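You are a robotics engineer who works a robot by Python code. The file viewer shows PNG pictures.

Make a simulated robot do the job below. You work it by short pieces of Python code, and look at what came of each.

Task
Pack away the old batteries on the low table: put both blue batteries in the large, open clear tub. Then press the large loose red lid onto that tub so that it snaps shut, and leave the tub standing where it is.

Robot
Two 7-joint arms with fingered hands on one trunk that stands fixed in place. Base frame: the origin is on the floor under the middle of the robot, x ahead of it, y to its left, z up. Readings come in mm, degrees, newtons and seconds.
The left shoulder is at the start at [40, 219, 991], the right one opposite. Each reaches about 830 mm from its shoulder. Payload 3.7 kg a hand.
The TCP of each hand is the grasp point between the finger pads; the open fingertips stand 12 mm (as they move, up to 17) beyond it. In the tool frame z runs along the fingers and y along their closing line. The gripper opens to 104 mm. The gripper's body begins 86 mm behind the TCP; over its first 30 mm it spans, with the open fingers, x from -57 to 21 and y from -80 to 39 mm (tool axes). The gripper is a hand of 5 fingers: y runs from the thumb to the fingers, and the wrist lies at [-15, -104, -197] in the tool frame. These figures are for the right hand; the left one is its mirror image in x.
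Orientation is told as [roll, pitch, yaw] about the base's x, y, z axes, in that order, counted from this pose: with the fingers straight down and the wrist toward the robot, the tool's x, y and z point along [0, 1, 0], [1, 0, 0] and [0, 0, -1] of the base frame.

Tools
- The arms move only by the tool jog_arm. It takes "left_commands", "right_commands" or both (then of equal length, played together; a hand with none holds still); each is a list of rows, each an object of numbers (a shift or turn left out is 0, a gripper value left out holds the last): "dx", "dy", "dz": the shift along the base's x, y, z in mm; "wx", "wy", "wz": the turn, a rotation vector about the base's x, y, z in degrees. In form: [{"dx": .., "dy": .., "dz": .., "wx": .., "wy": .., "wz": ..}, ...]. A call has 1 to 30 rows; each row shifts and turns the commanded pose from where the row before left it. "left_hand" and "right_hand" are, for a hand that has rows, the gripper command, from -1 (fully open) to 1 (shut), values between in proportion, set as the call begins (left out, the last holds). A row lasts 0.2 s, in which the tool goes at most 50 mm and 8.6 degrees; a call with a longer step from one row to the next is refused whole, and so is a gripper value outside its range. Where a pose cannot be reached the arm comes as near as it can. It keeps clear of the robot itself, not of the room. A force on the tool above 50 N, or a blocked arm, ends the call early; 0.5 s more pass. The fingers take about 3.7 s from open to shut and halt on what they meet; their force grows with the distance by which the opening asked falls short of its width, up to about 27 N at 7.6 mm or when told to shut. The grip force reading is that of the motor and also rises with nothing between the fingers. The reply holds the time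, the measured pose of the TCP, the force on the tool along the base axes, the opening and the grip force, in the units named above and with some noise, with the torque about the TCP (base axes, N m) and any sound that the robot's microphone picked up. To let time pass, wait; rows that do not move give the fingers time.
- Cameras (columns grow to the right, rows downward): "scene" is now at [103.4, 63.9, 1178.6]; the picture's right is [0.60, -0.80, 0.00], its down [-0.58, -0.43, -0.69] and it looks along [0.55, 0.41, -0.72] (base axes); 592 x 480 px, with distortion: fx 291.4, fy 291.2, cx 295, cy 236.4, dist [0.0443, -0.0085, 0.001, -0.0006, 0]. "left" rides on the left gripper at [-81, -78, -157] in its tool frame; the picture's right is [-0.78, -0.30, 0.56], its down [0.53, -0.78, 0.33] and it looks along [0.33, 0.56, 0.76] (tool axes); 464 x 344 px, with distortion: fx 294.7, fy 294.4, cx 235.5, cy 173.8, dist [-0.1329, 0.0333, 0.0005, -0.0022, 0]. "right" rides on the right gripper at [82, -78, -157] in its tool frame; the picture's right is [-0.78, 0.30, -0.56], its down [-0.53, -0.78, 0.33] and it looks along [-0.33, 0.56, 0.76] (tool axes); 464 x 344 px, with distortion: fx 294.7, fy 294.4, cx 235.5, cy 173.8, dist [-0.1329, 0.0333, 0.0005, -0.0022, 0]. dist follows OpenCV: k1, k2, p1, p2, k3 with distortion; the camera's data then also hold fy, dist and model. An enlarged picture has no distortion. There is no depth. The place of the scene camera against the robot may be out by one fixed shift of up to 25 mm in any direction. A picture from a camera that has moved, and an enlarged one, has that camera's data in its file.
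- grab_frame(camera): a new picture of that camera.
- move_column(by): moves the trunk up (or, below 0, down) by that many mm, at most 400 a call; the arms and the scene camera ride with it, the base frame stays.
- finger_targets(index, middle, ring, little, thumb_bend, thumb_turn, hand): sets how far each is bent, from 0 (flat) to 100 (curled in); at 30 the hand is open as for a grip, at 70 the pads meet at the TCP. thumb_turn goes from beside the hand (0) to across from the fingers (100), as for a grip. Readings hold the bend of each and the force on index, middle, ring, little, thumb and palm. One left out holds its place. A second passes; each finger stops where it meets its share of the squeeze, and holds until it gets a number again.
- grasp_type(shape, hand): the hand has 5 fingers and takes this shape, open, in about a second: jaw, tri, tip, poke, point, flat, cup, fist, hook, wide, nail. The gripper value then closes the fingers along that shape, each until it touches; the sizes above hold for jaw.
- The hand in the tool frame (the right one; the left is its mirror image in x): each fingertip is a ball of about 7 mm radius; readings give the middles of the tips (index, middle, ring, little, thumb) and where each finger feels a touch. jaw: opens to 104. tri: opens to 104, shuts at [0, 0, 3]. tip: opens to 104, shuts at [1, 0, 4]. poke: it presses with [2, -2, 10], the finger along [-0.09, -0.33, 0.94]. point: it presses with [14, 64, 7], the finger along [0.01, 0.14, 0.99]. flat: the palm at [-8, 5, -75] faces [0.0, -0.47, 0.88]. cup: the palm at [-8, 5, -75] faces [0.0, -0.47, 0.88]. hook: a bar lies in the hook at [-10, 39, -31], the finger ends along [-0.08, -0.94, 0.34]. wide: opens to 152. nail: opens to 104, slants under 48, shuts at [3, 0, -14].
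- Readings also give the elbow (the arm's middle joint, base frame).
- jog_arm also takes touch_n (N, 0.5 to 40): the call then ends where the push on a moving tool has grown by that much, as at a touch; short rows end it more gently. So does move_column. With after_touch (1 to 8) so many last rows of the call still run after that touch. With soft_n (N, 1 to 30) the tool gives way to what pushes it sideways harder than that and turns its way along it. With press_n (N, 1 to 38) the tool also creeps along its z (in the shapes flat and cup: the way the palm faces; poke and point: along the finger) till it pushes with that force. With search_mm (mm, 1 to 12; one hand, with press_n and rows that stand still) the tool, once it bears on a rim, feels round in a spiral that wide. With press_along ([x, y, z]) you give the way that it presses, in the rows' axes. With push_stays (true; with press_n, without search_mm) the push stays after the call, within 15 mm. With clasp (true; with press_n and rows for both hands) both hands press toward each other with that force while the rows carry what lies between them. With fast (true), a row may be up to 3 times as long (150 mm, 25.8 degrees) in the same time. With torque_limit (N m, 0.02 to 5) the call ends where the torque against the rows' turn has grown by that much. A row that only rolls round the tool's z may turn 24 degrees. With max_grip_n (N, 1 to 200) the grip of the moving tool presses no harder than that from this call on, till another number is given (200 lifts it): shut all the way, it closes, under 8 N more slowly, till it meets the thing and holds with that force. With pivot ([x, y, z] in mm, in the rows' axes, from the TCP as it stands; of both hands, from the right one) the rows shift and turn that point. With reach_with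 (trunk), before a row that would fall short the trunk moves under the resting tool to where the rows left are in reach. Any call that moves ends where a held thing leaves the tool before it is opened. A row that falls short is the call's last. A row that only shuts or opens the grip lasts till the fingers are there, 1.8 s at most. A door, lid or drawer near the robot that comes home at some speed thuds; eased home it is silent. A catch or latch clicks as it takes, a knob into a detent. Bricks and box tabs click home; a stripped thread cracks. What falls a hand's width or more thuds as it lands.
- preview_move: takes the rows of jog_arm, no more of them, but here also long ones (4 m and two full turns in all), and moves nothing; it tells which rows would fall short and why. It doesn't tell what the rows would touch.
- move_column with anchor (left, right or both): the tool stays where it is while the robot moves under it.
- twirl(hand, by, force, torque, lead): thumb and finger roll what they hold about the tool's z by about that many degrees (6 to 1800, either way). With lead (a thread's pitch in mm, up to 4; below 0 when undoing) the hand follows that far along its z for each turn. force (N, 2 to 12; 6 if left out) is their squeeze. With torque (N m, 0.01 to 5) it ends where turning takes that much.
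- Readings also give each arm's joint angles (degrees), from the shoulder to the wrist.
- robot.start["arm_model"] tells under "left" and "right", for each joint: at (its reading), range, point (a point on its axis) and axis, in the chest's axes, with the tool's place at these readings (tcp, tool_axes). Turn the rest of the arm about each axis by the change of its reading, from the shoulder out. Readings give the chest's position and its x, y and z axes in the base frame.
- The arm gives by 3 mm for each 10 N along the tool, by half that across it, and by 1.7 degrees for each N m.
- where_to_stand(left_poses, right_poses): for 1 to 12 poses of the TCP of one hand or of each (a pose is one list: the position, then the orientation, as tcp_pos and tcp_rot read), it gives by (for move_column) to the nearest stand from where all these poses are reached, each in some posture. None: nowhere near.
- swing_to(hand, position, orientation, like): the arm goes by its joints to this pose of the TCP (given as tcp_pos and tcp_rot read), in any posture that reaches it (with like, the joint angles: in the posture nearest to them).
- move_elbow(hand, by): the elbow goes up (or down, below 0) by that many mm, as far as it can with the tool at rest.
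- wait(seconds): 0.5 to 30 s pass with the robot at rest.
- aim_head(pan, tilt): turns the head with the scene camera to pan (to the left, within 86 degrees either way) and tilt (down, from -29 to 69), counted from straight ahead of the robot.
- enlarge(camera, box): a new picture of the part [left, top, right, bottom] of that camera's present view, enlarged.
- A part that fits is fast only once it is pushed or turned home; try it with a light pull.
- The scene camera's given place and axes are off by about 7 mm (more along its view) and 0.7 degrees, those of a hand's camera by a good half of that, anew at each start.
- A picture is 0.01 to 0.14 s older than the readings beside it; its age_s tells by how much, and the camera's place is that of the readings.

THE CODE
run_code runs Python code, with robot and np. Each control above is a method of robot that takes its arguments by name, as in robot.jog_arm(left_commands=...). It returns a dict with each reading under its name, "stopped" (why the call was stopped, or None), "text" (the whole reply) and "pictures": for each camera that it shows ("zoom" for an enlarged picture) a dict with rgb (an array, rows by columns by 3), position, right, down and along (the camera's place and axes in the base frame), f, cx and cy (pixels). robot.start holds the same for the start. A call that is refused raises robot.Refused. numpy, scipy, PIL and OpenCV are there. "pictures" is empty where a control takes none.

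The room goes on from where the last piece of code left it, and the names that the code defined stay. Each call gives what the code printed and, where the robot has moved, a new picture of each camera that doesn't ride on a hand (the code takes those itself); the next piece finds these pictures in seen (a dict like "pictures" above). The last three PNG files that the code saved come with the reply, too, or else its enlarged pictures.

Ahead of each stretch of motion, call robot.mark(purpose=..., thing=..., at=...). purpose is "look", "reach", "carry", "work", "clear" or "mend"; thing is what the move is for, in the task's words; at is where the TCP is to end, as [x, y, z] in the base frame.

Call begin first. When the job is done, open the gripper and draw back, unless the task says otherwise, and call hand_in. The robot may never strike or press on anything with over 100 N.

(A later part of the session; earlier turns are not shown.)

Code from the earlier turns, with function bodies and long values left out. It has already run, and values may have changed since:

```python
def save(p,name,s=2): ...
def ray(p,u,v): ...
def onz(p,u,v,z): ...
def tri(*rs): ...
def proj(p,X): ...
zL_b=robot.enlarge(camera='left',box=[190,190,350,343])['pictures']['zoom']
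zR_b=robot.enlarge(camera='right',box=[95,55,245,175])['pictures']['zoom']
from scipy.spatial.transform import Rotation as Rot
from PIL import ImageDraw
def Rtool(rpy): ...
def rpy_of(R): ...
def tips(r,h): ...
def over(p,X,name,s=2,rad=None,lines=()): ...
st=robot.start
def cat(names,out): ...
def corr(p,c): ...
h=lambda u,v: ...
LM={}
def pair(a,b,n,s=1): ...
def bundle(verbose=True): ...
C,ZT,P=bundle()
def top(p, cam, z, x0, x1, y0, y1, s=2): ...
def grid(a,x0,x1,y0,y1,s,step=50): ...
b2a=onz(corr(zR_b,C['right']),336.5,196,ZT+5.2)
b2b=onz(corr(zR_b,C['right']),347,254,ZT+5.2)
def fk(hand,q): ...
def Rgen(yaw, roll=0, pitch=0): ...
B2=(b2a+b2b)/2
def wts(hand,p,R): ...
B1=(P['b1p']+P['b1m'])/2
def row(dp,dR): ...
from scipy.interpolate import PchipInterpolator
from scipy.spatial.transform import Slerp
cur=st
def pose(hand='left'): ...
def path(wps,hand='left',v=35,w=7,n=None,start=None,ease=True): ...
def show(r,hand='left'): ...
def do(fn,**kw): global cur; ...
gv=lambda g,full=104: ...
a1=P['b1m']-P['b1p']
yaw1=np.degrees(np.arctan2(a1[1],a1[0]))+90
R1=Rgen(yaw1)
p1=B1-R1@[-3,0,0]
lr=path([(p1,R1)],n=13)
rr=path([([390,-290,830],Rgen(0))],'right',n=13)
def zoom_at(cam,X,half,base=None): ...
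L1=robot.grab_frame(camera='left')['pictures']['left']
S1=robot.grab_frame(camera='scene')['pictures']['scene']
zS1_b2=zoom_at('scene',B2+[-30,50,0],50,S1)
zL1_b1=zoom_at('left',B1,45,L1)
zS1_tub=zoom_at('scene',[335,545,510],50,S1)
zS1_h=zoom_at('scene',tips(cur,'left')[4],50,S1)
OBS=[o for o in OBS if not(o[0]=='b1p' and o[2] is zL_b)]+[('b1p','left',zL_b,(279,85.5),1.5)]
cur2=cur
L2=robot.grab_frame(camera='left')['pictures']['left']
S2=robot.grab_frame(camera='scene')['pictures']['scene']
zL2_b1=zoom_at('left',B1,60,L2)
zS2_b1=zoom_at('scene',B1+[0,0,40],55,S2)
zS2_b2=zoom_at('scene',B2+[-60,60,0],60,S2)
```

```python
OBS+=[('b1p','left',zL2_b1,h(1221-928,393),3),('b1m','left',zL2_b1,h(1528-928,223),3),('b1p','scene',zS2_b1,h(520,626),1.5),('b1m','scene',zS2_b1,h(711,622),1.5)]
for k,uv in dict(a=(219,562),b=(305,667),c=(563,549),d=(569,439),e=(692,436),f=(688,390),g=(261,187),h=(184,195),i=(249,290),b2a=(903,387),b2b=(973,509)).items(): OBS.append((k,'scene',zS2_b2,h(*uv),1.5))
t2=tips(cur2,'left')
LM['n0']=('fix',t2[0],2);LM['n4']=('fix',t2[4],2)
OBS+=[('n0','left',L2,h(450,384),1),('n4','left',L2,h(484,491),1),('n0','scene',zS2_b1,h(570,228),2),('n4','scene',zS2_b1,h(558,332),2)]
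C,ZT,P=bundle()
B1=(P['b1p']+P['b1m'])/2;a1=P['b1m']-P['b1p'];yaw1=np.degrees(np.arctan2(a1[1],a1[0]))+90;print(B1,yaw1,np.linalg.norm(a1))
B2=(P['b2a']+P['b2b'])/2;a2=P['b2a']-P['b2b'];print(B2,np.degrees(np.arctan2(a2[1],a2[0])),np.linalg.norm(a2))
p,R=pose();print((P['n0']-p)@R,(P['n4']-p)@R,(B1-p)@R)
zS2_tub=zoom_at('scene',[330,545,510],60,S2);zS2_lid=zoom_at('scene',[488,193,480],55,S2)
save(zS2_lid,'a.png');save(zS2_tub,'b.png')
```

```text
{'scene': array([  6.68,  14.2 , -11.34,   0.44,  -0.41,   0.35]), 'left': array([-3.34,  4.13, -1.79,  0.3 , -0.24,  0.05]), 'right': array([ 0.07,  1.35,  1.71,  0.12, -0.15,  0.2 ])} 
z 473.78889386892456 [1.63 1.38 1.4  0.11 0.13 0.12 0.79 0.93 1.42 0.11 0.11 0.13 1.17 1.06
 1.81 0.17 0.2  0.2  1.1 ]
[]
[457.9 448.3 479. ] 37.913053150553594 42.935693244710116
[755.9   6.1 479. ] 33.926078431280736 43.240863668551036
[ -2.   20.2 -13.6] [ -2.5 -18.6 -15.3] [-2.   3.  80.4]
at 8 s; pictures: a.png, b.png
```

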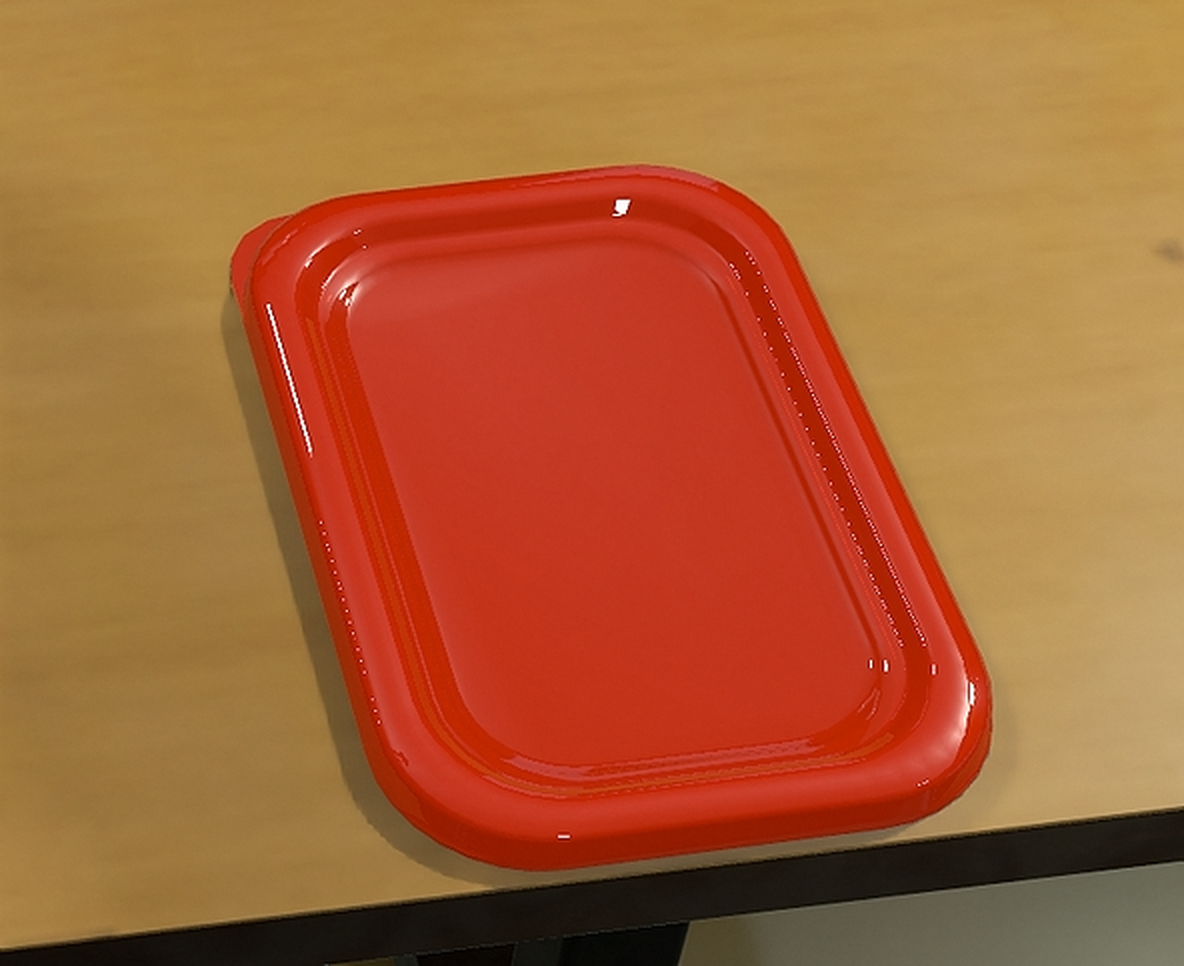

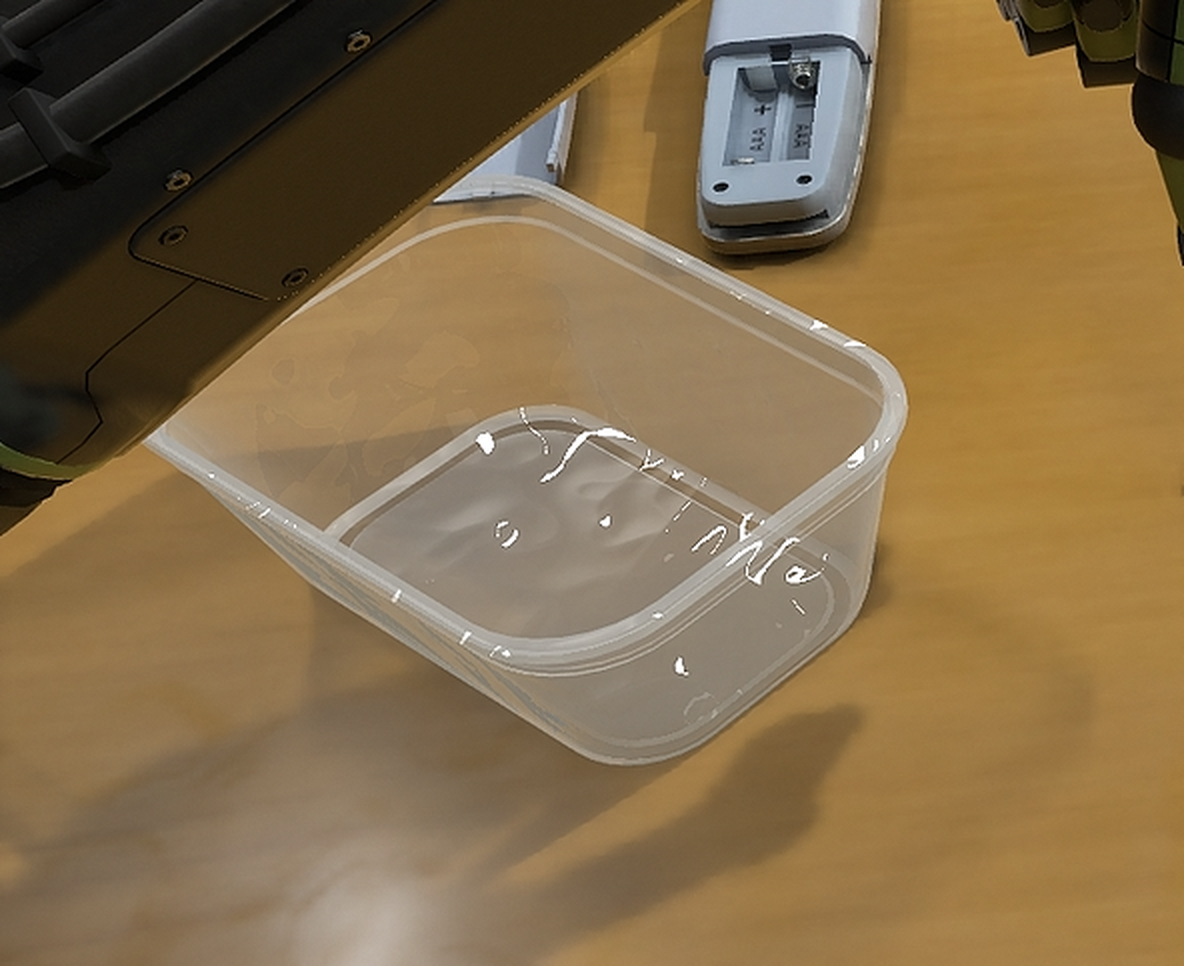

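```python
R1=Rgen(yaw1);p1=B1-R1@[-2,0.3,0];p1[2]=ZT-7+5
robot.mark(purpose='reach',thing='near blue battery',at=[float(p1[0]),float(p1[1]),467.])
lr=path([(p1,R1)],v=20)
print(robot.preview_move(left_commands=lr)['text'])
do(robot.jog_arm,left_commands=lr)
def look(X,hl=80,hs=50,marks=None,n=('a.png','b.png')):
    global Lf,Sf,zl,zs
    Lf=robot.grab_frame(camera='left')['pictures']['left'];Sf=robot.grab_frame(camera='scene')['pictures']['scene']
    zl=zoom_at('left',X,hl,Lf);zs=zoom_at('scene',X,hs,Sf)
    over(corr(Lf,C['left']),marks,'t1.png');over(corr(zl,C['left']),marks,'t2.png');cat(['t1.png','t2.png'],n[0])
    over(corr(zs,C['scene']),marks,n[1])
look(B1,marks=np.vstack([tips(cur,'left')[[0,4]],P['b1p'],P['b1m']]))
```

```text
every row is in reach
left fingertips at the last pose, as now bent (base frame): [[473.0, 459.0, 485.0], [448.0, 453.0, 518.0], [436.0, 464.0, 526.0], [428.0, 472.0, 533.0], [442.0, 435.0, 486.0]]
t 9.7 stopped None
{'tcp_pos': [456.9, 448.4, 471.1], 'tcp_rot': [0.2, -0.4, 37.9], 'contact_force': [0.3, -0.5, 0.6], 'torque': [-0.03, 0.0, -0.01], 'finger_gap': 24.2, 'gripper_force': 0.0, 'shape': 'nail', 'bend': [71.0, 93.0, 95.0, 96.0, 50.0, 100.0], 'finger forces': [0.0, 0.0, 0.1, 0.0, 0.1, 0.0], 'fingertips': [[-1.7, 19.1, -14.3], [8.8, -3.7, -46.4], [24.7, -7.2, -54.2], [36.5, -7.7, -62.0], [-1.4, -20.0, -15.0]], 'joint angles': [12.4, 59.7, -9.7, 110.3, 30.9, -84.6, 58.4], 'elbow': [90.1, 492.1, 610.3], "joints allow a turn about the tool's z of": [210.0, -120.0]}
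{'trunk travel left (down, up)': [0.0, 471.0], 'chest position': [-0.1, -0.0, 762.4], 'head pan, tilt': [36.7, 46.3]}
at 10 s; pictures: scene, a.png, b.png
```

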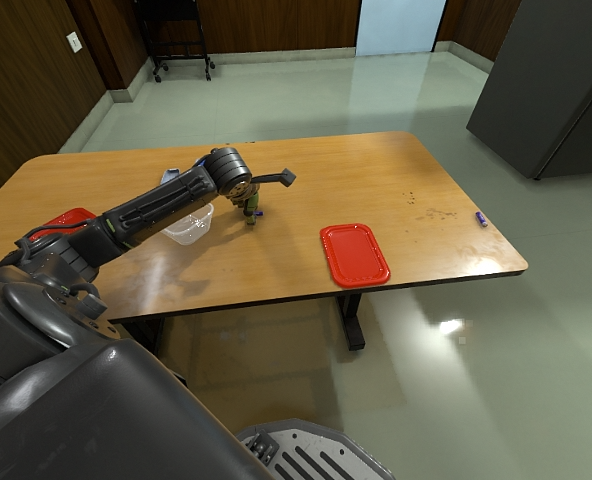

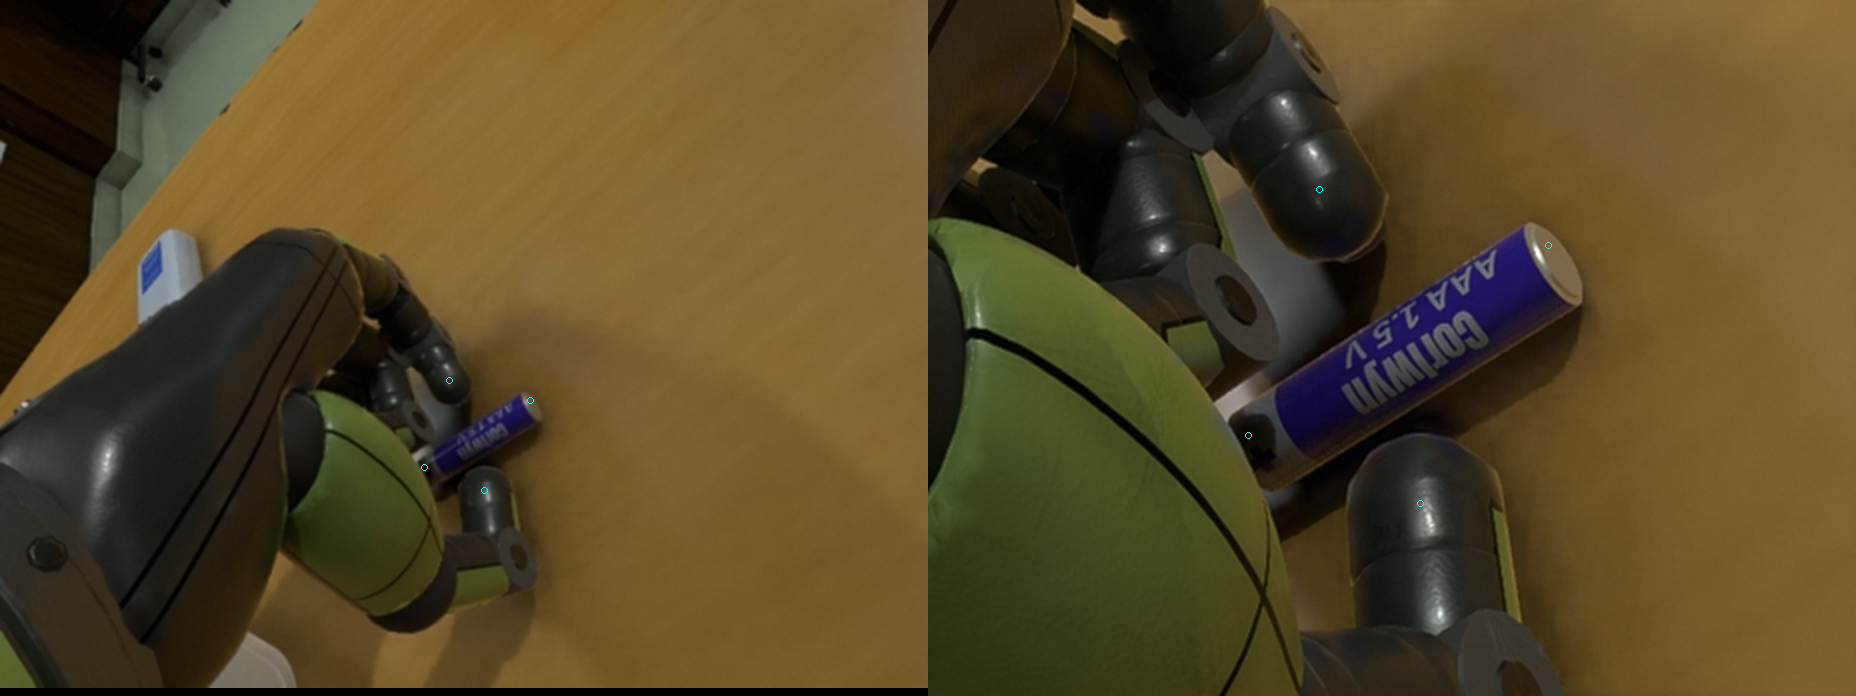

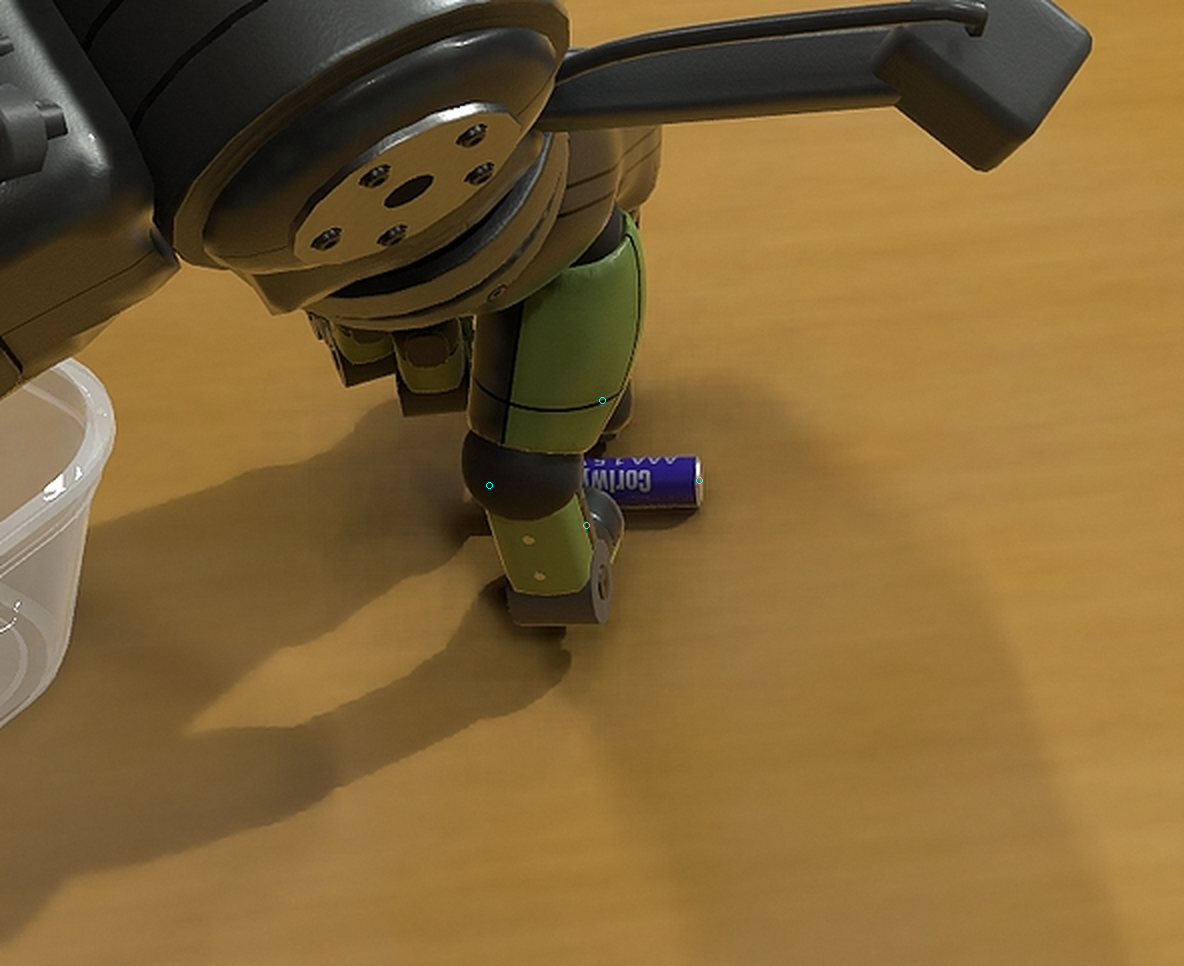

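```python
Z=lambda n:[{'dz':0.0} for _ in range(n)]
do(robot.jog_arm,left_commands=Z(4),press_n=3)
touch1=cur
do(robot.jog_arm,left_commands=Z(5),press_n=3,left_hand=1,max_grip_n=5)
look(B1)
```

```text
t 11.0 stopped None
{'tcp_pos': [456.8, 449.7, 467.6], 'tcp_rot': [0.3, -0.4, 38.0], 'contact_force': [0.1, 0.1, 1.5], 'mean force': [0.04, 0.2, 0.44], 'torque': [-0.05, -0.01, -0.01], 'finger_gap': 24.6, 'gripper_force': 0.0, 'shape': 'nail', 'bend': [71.0, 93.0, 95.0, 96.0, 50.0, 100.0], 'finger forces': [1.7, 0.1, 0.1, 0.0, 0.6, 0.0], 'fingertips': [[-1.7, 19.1, -14.3], [8.8, -3.7, -46.4], [24.7, -7.2, -54.2], [36.5, -7.7, -62.0], [-1.4, -20.0, -15.0]], 'touch': [[-5.3, 15.9, -7.0], None, None, None, [-1.9, -20.0, -6.8]], 'joint angles': [12.0, 59.4, -9.8, 110.2, 30.5, -84.0, 58.5], 'elbow': [93.5, 491.1, 607.5], "joints allow a turn about the tool's z of": [210.0, -120.0]}
{'trunk travel left (down, up)': [0.0, 471.0], 'chest position': [-0.3, -0.2, 762.4], 'head pan, tilt': [36.7, 46.3]}
t 13.4 stopped None
{'tcp_pos': [456.6, 449.7, 468.0], 'tcp_rot': [0.2, -0.4, 37.8], 'contact_force': [-1.7, 0.7, 4.3], 'mean force': [-0.6, -0.36, 3.39], 'torque': [-0.02, -0.03, 0.01], 'finger_gap': 4.9, 'gripper_force': 4.6, 'shape': 'nail', 'bend': [76.0, 98.0, 100.0, 100.0, 50.0, 100.0], 'finger forces': [7.2, 0.0, 0.0, 0.1, 7.0, 0.0], 'fingertips': [[-4.0, 5.7, -13.3], [8.4, -2.6, -54.9], [25.3, -7.2, -63.2], [36.0, -6.8, -68.4], [-3.4, -13.8, -14.8]], 'touch': [[-3.4, 3.1, -10.4], None, None, None, [-3.2, -9.2, -13.3]], 'joint angles': [11.9, 59.5, -9.7, 110.2, 30.5, -84.0, 58.5], 'elbow': [93.5, 491.1, 607.5], "joints allow a turn about the tool's z of": [210.0, -120.0]}
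{'trunk travel left (down, up)': [0.0, 471.0], 'chest position': [-0.5, -0.3, 762.4], 'head pan, tilt': [36.7, 46.3]}
at 13 s; pictures: scene, a.png, b.png
```

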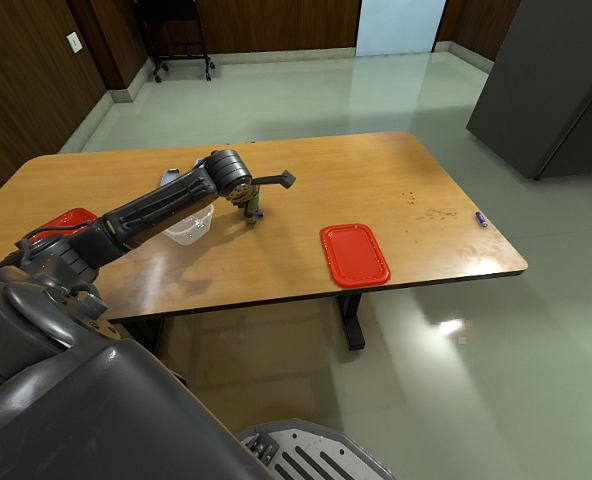

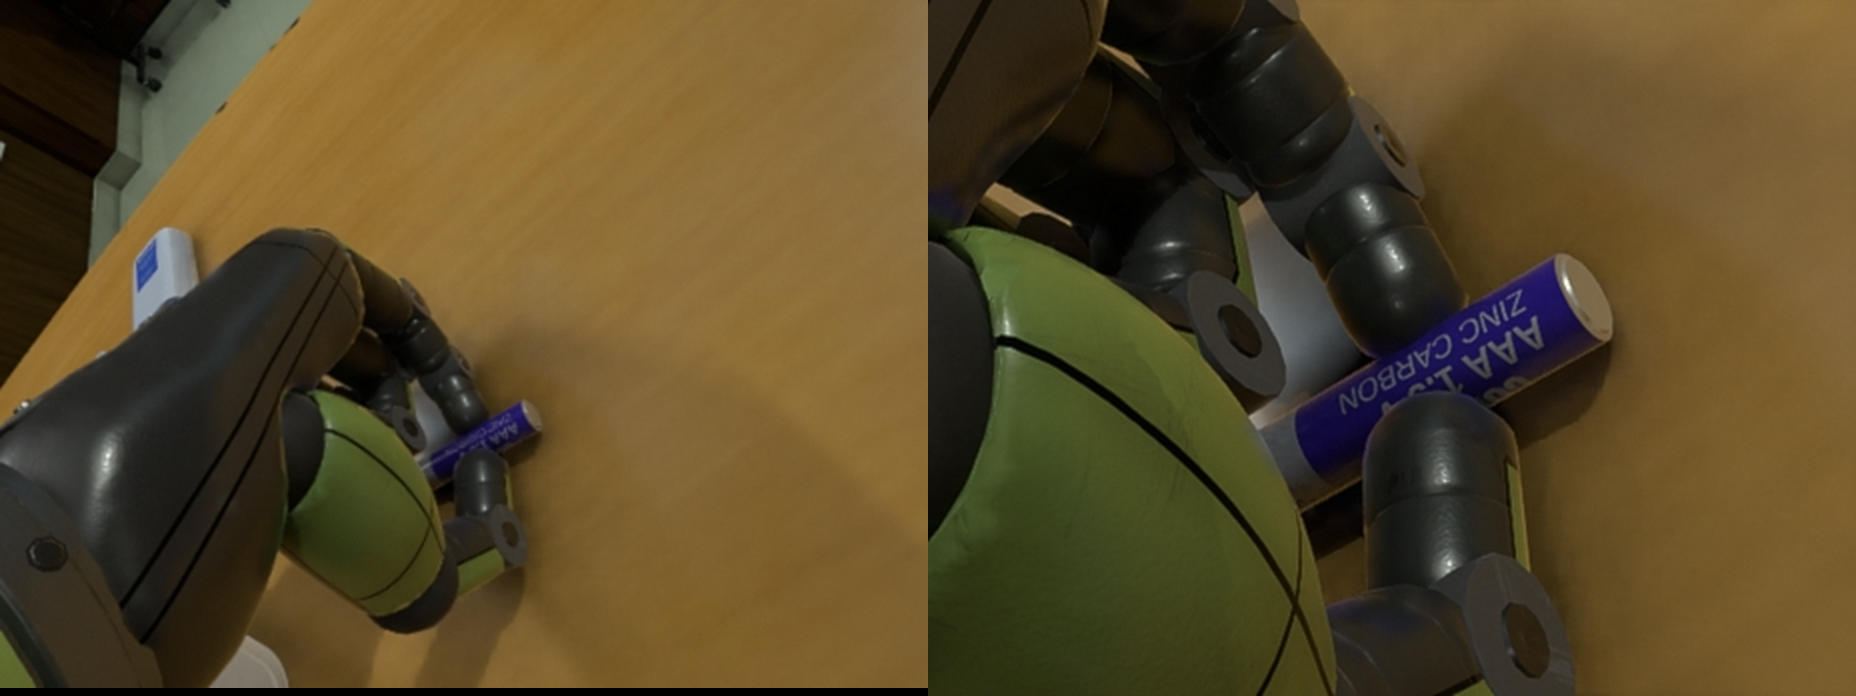

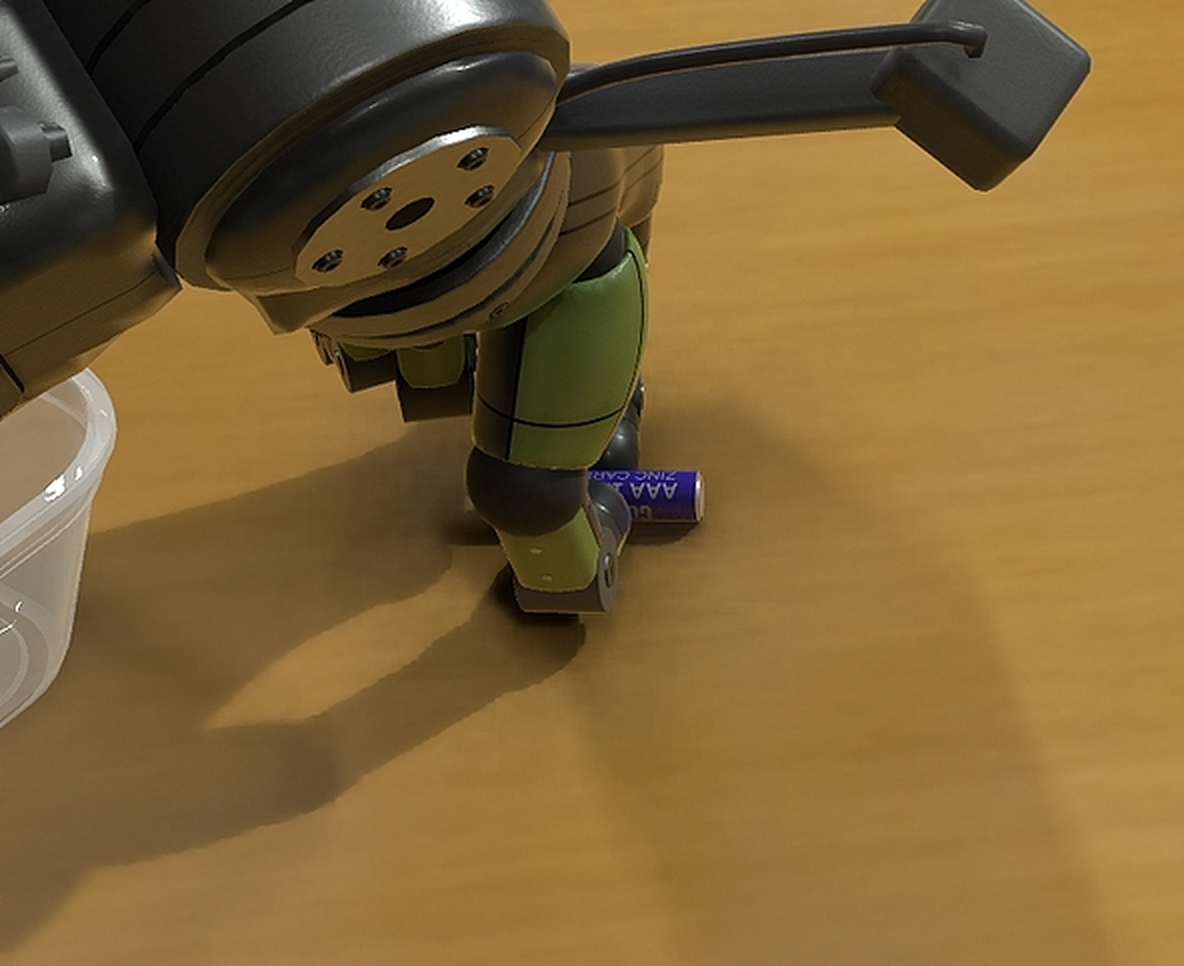

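```python
ZPRI=[(474.6,0.7)]
C,ZT,P=bundle()
def rrect(cx,cy,z,yaw,L,W,r,n=10):
    pts=[]
    for i,(sx,sy) in enumerate([(1,1),(-1,1),(-1,-1),(1,-1)]):
        for a in np.linspace(i*90,i*90+90,n):
            pts.append([sx*(L/2-r)+r*np.cos(np.radians(a)),sy*(W/2-r)+r*np.sin(np.radians(a)),0])
    pts.append(pts[0]);return np.array(pts)@Rot.from_euler('z',yaw,degrees=True).as_matrix().T+[cx,cy,z]
def topo(p,cam,z,B,s,lines,name):
    im=grid(top(p,cam,z,*B,s),*B,s,20);d=ImageDraw.Draw(im)
    for ln in lines: d.line([((B[3]-q[1])*s,(B[1]-q[0])*s) for q in ln],fill=(0,255,0))
    im.save(name)
B=(255,405,455,665);TUB=[329.5,558.5,ZT+58,92,166,112,28]
ln=[rrect(*TUB)]
topo(zS1_tub,'scene',TUB[2],B,4,ln,'t1.png');topo(zS2_tub,'scene',TUB[2],B,4,ln,'t2.png');cat(['t1.png','t2.png'],'a.png')
topo(zL_b,'left',TUB[2],B,4,ln,'t1.png');topo(L1,'left',TUB[2],B,4,ln,'t2.png');cat(['t1.png','t2.png'],'b.png')
```

```text
{'scene': array([  6.59,  13.96, -11.59,   0.43,  -0.41,   0.36]), 'left': array([-3.52,  4.11, -2.14,  0.3 , -0.23,  0.05]), 'right': array([ 0.06,  1.34,  1.55,  0.11, -0.14,  0.2 ])} 
z 474.359405087593 [1.63 1.33 1.35 0.11 0.13 0.12 0.74 0.93 1.32 0.11 0.11 0.13 1.16 1.06
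 1.76 0.17 0.2  0.2  0.63]
[]
at 13 s; pictures: a.png, b.png
```

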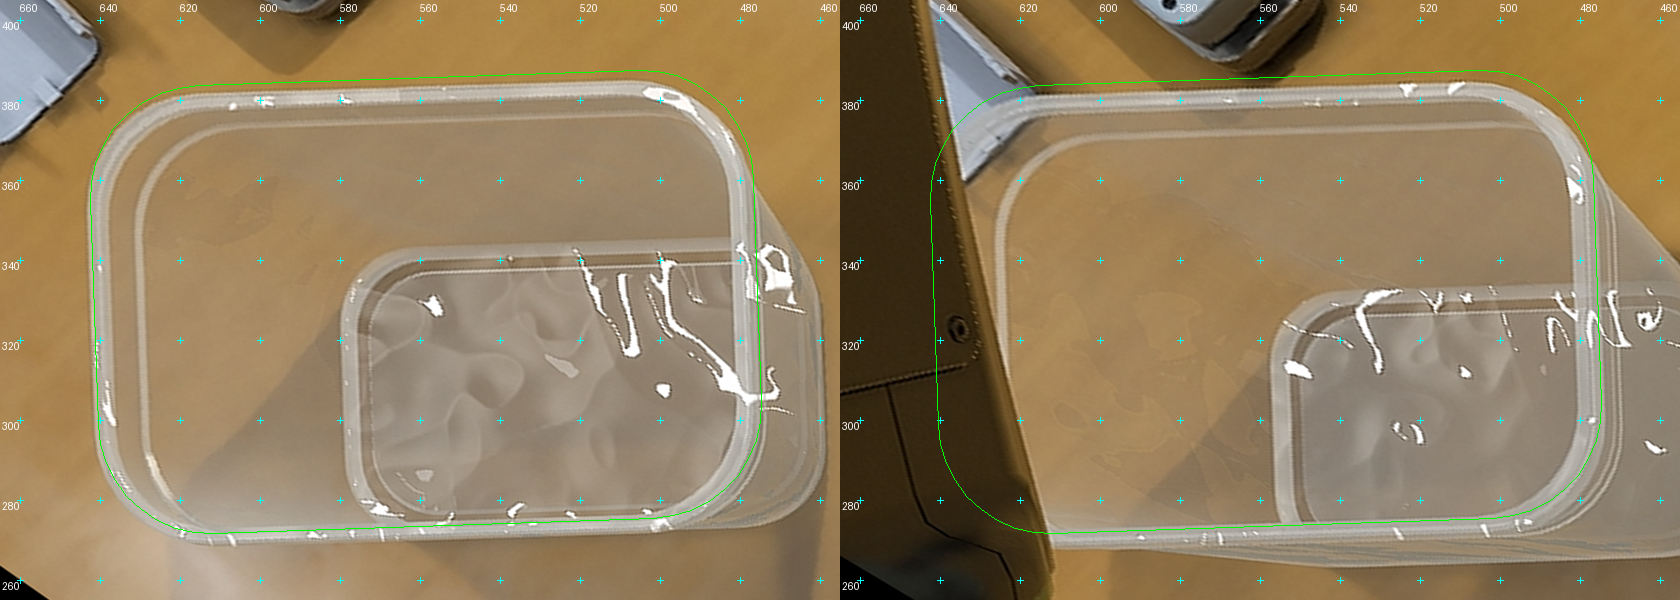

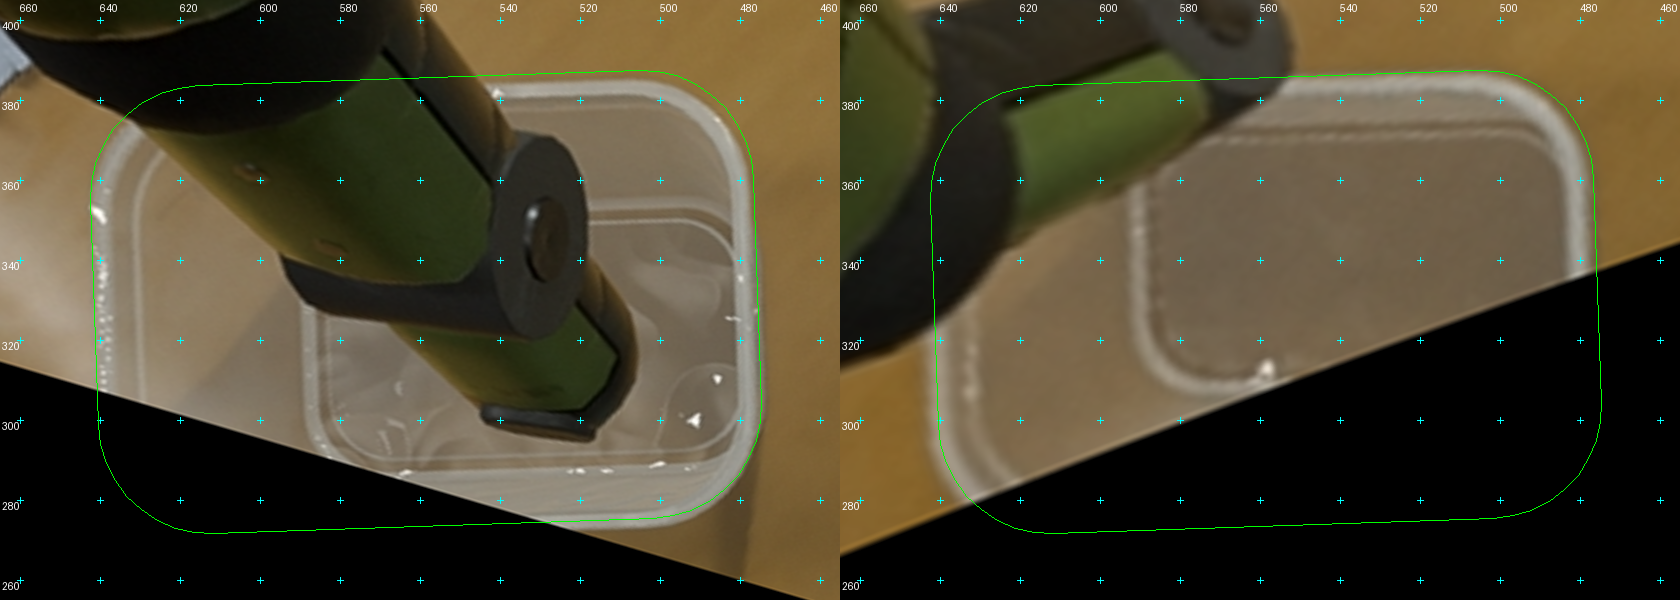

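```python
TUB=[327.5,559.5,533,92,165,111,28]
def sdrr(x,y,L,W,r):
    qx=np.abs(x)-(L/2-r);qy=np.abs(y)-(W/2-r)
    return np.hypot(np.maximum(qx,0),np.maximum(qy,0))+np.minimum(np.maximum(qx,qy),0)-r
wall=np.vstack([ (lambda q: np.vstack([np.linspace(a,b,max(2,int(np.linalg.norm(b-a)/2))) for a,b in zip(q,q[1:])]))(rrect(TUB[0],TUB[1],z,92,124+(157-124)*f,72+(103-72)*f,18+6*f)) for f in np.linspace(0,1,25) for z in [478+f*55]])
from scipy.spatial import cKDTree
WT=cKDTree(wall)
def chain(*ps):
    return np.vstack([np.linspace(a,b,5) for a,b in zip(ps,ps[1:])])
handN=np.vstack([chain((-4,14,-13,7),(-6,28,-22,8),(-8,37,-42,9),(-10,30,-80,12)),chain((8,-3,-50,7),(8,8,-36,8),(9,30,-40,9),(9,28,-82,12)),chain((25,-7,-56,7),(26,4,-42,8),(28,27,-44,9),(29,26,-84,12)),chain((36,-7,-62,7),(40,3,-50,8),(46,20,-54,9),(48,20,-88,11)),chain((-3,-19,-15,7),(-1,-43,-16,8),(3,-47,-48,11),(3,-38,-85,16)),chain((-23,-3,-12,5.3),(18,-3,-12,5.3))])
def clear(hm,p,R):
    X=p+hm[:,:3]@R.T;return (WT.query(X)[0]-hm[:,3]).min()
for yaw in (2,20,38,50,60,70,80,92):
    best=max(((clear(handN,np.array([x,y,473.]),Rgen(yaw)),x,y) for x in range(312,346,2) for y in range(520,596,4)))
    print(yaw,best)
```

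```text
2 (np.float64(-4.275475375155147), 312, 520)
20 (np.float64(-4.821024455297896), 332, 560)
38 (np.float64(-0.46732474325770035), 330, 572)
50 (np.float64(4.175566442703923), 330, 548)
60 (np.float64(8.810938916712388), 328, 576)
70 (np.float64(7.798411509429633), 332, 552)
80 (np.float64(4.693000834507176), 332, 584)
92 (np.float64(1.7471652945520706), 334, 584)
at 13 s; pictures: none, as the robot has not moved
```

```python
print([(y,max((round(clear(handN,np.array([x,y,473.]),Rgen(64)),1),x) for x in range(320,340))) for y in range(535,585,5)])
p,R=pose();Rt=Rgen(64);pt=np.array([331,553,473.])
robot.mark(purpose='carry',thing='near blue battery into the large clear tub',at=list(map(float,pt)))
lr=[{'dz':8.}]*3+path([(p+[0,0,65],R),([425,478,562],Rgen(45)),([345,541,562],Rgen(62)),([331,553,535],Rt)],start=(p+[0,0,24],R),v=24)
print(len(lr),robot.preview_move(left_commands=lr)['text'])
do(robot.jog_arm,left_commands=lr)
look(np.array([331,553,520.]),hl=130,hs=70)
```

```text
[(535, (np.float64(-5.3), 329)), (540, (np.float64(-0.9), 329)), (545, (np.float64(3.9), 329)), (550, (np.float64(8.6), 331)), (555, (np.float64(9.0), 331)), (560, (np.float64(8.8), 331)), (565, (np.float64(8.8), 330)), (570, (np.float64(9.0), 330)), (575, (np.float64(9.2), 330)), (580, (np.float64(6.7), 332))]
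15 every row is in reach
left fingertips at the last pose, as now bent (base frame): [[337.0, 556.0, 547.0], [323.0, 554.0, 588.0], [306.0, 557.0, 596.0], [296.0, 562.0, 601.0], [328.0, 539.0, 548.0]]
t 17.6 stopped None
{'tcp_pos': [331.4, 551.6, 533.2], 'tcp_rot': [0.2, 0.1, 64.2], 'contact_force': [0.3, -0.6, 0.2], 'torque': [-0.02, -0.02, 0.01], 'finger_gap': 4.5, 'gripper_force': 4.9, 'shape': 'nail', 'bend': [76.0, 100.0, 100.0, 100.0, 50.0, 100.0], 'finger forces': [4.9, 0.0, 0.0, 0.1, 4.7, 0.1], 'fingertips': [[-4.0, 5.7, -13.3], [8.7, -3.0, -57.1], [24.9, -5.1, -63.8], [37.4, -5.8, -69.6], [-3.4, -13.8, -14.8]], 'touch': [[-4.5, 0.6, -11.5], None, None, None, [-2.6, -8.5, -13.5]], 'joint angles': [-17.0, 58.2, 35.0, 119.9, 32.4, -102.6, 61.9], 'elbow': [9.7, 496.1, 607.0], "joints allow a turn about the tool's z of": [140.0, -40.0]}
{'trunk travel left (down, up)': [1.0, 472.0], 'chest position': [-0.9, 0.5, 760.8], 'head pan, tilt': [36.7, 46.3]}
at 18 s; pictures: scene, a.png, b.png
```

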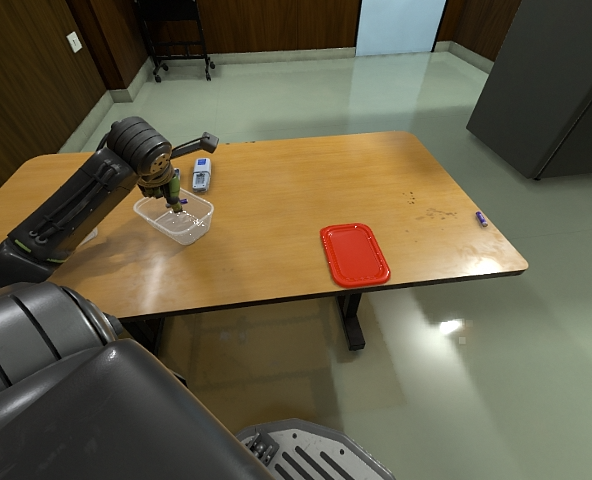

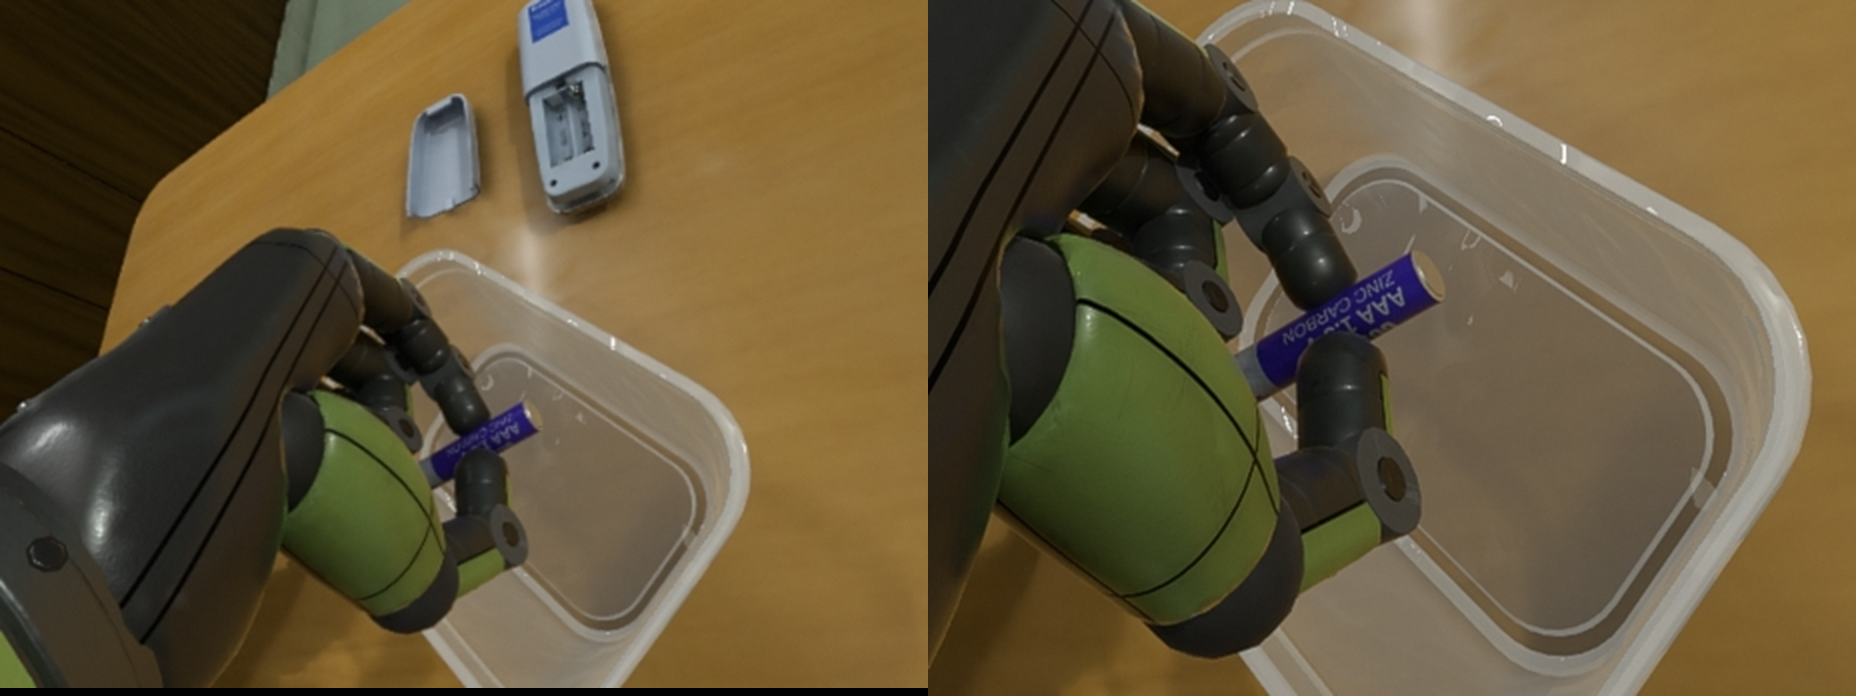

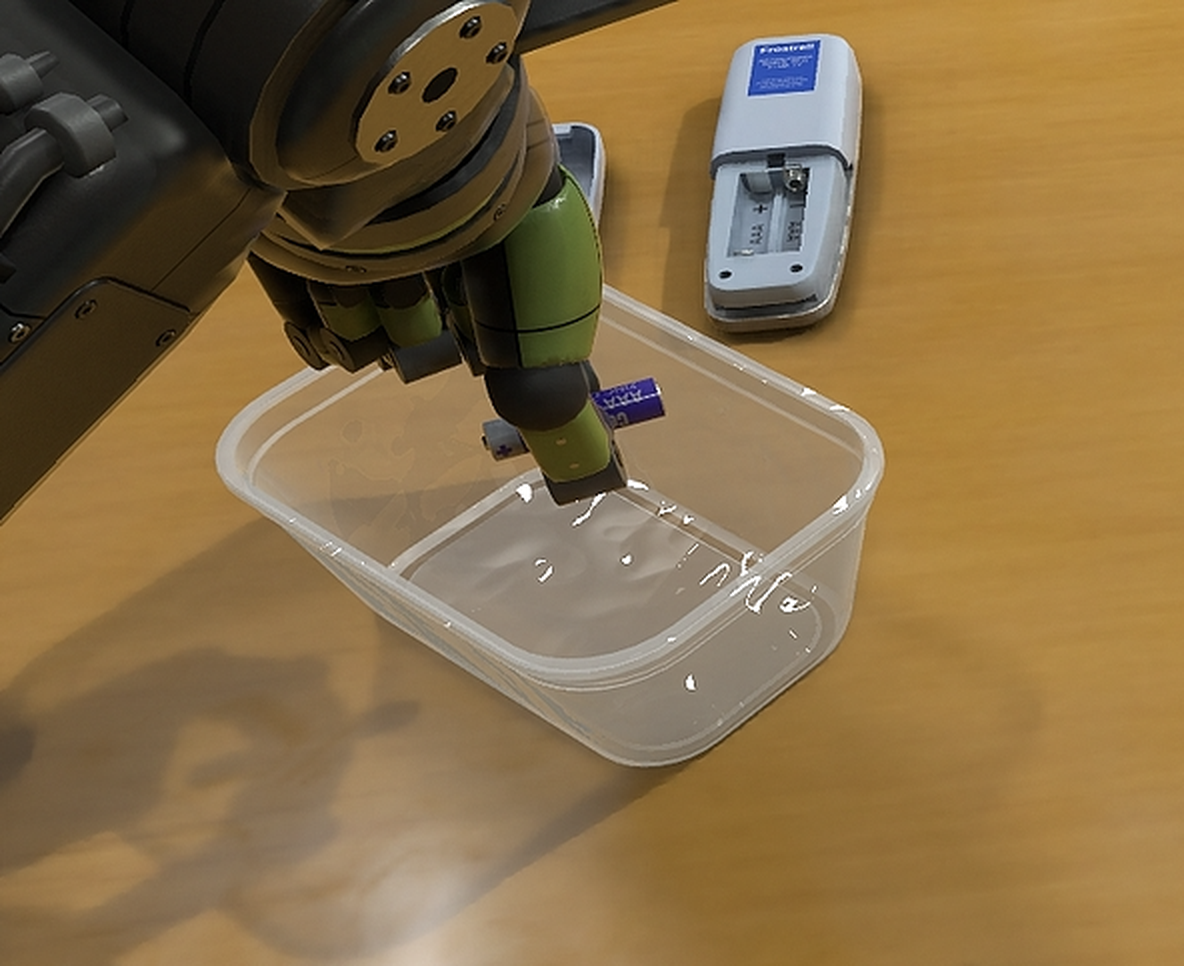

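```python
L3,zL3,zS3=Lf,zl,zs
B=(255,405,455,665);ln=[rrect(*TUB)]
topo(zL3,'left',TUB[2],B,4,ln,'t1.png');topo(zS3,'scene',TUB[2],B,4,ln,'t2.png');cat(['t1.png','t2.png'],'c.png')
do(robot.jog_arm,left_commands=path([([331,553,473],Rt)],v=12),touch_n=3)
look(np.array([331,553,500.]),hl=130,hs=70)
```

```text
t 20.5 stopped None
{'tcp_pos': [330.5, 554.6, 473.2], 'tcp_rot': [-0.3, 0.3, 64.3], 'contact_force': [0.0, -0.5, -0.5], 'torque': [0.0, 0.0, 0.0], 'finger_gap': 4.6, 'gripper_force': 5.2, 'shape': 'nail', 'bend': [76.0, 100.0, 100.0, 100.0, 50.0, 100.0], 'finger forces': [4.8, 0.0, 0.0, 0.0, 4.8, 0.0], 'fingertips': [[-4.9, 5.6, -13.9], [8.7, -3.0, -57.1], [24.7, -5.0, -64.5], [37.4, -5.8, -69.6], [-2.3, -14.5, -14.8]], 'touch': [[-2.4, 0.9, -11.8], None, None, None, [-2.2, -9.1, -13.7]], 'joint angles': [-20.1, 52.5, 30.6, 117.3, 26.1, -94.1, 62.4], 'elbow': [-2.5, 478.0, 582.4], "joints allow a turn about the tool's z of": [230.0, -30.0]}
{'trunk travel left (down, up)': [1.0, 472.0], 'chest position': [-1.0, 0.5, 760.8], 'head pan, tilt': [36.7, 46.3]}
at 20 s; pictures: scene, c.png, a.png, b.png
```

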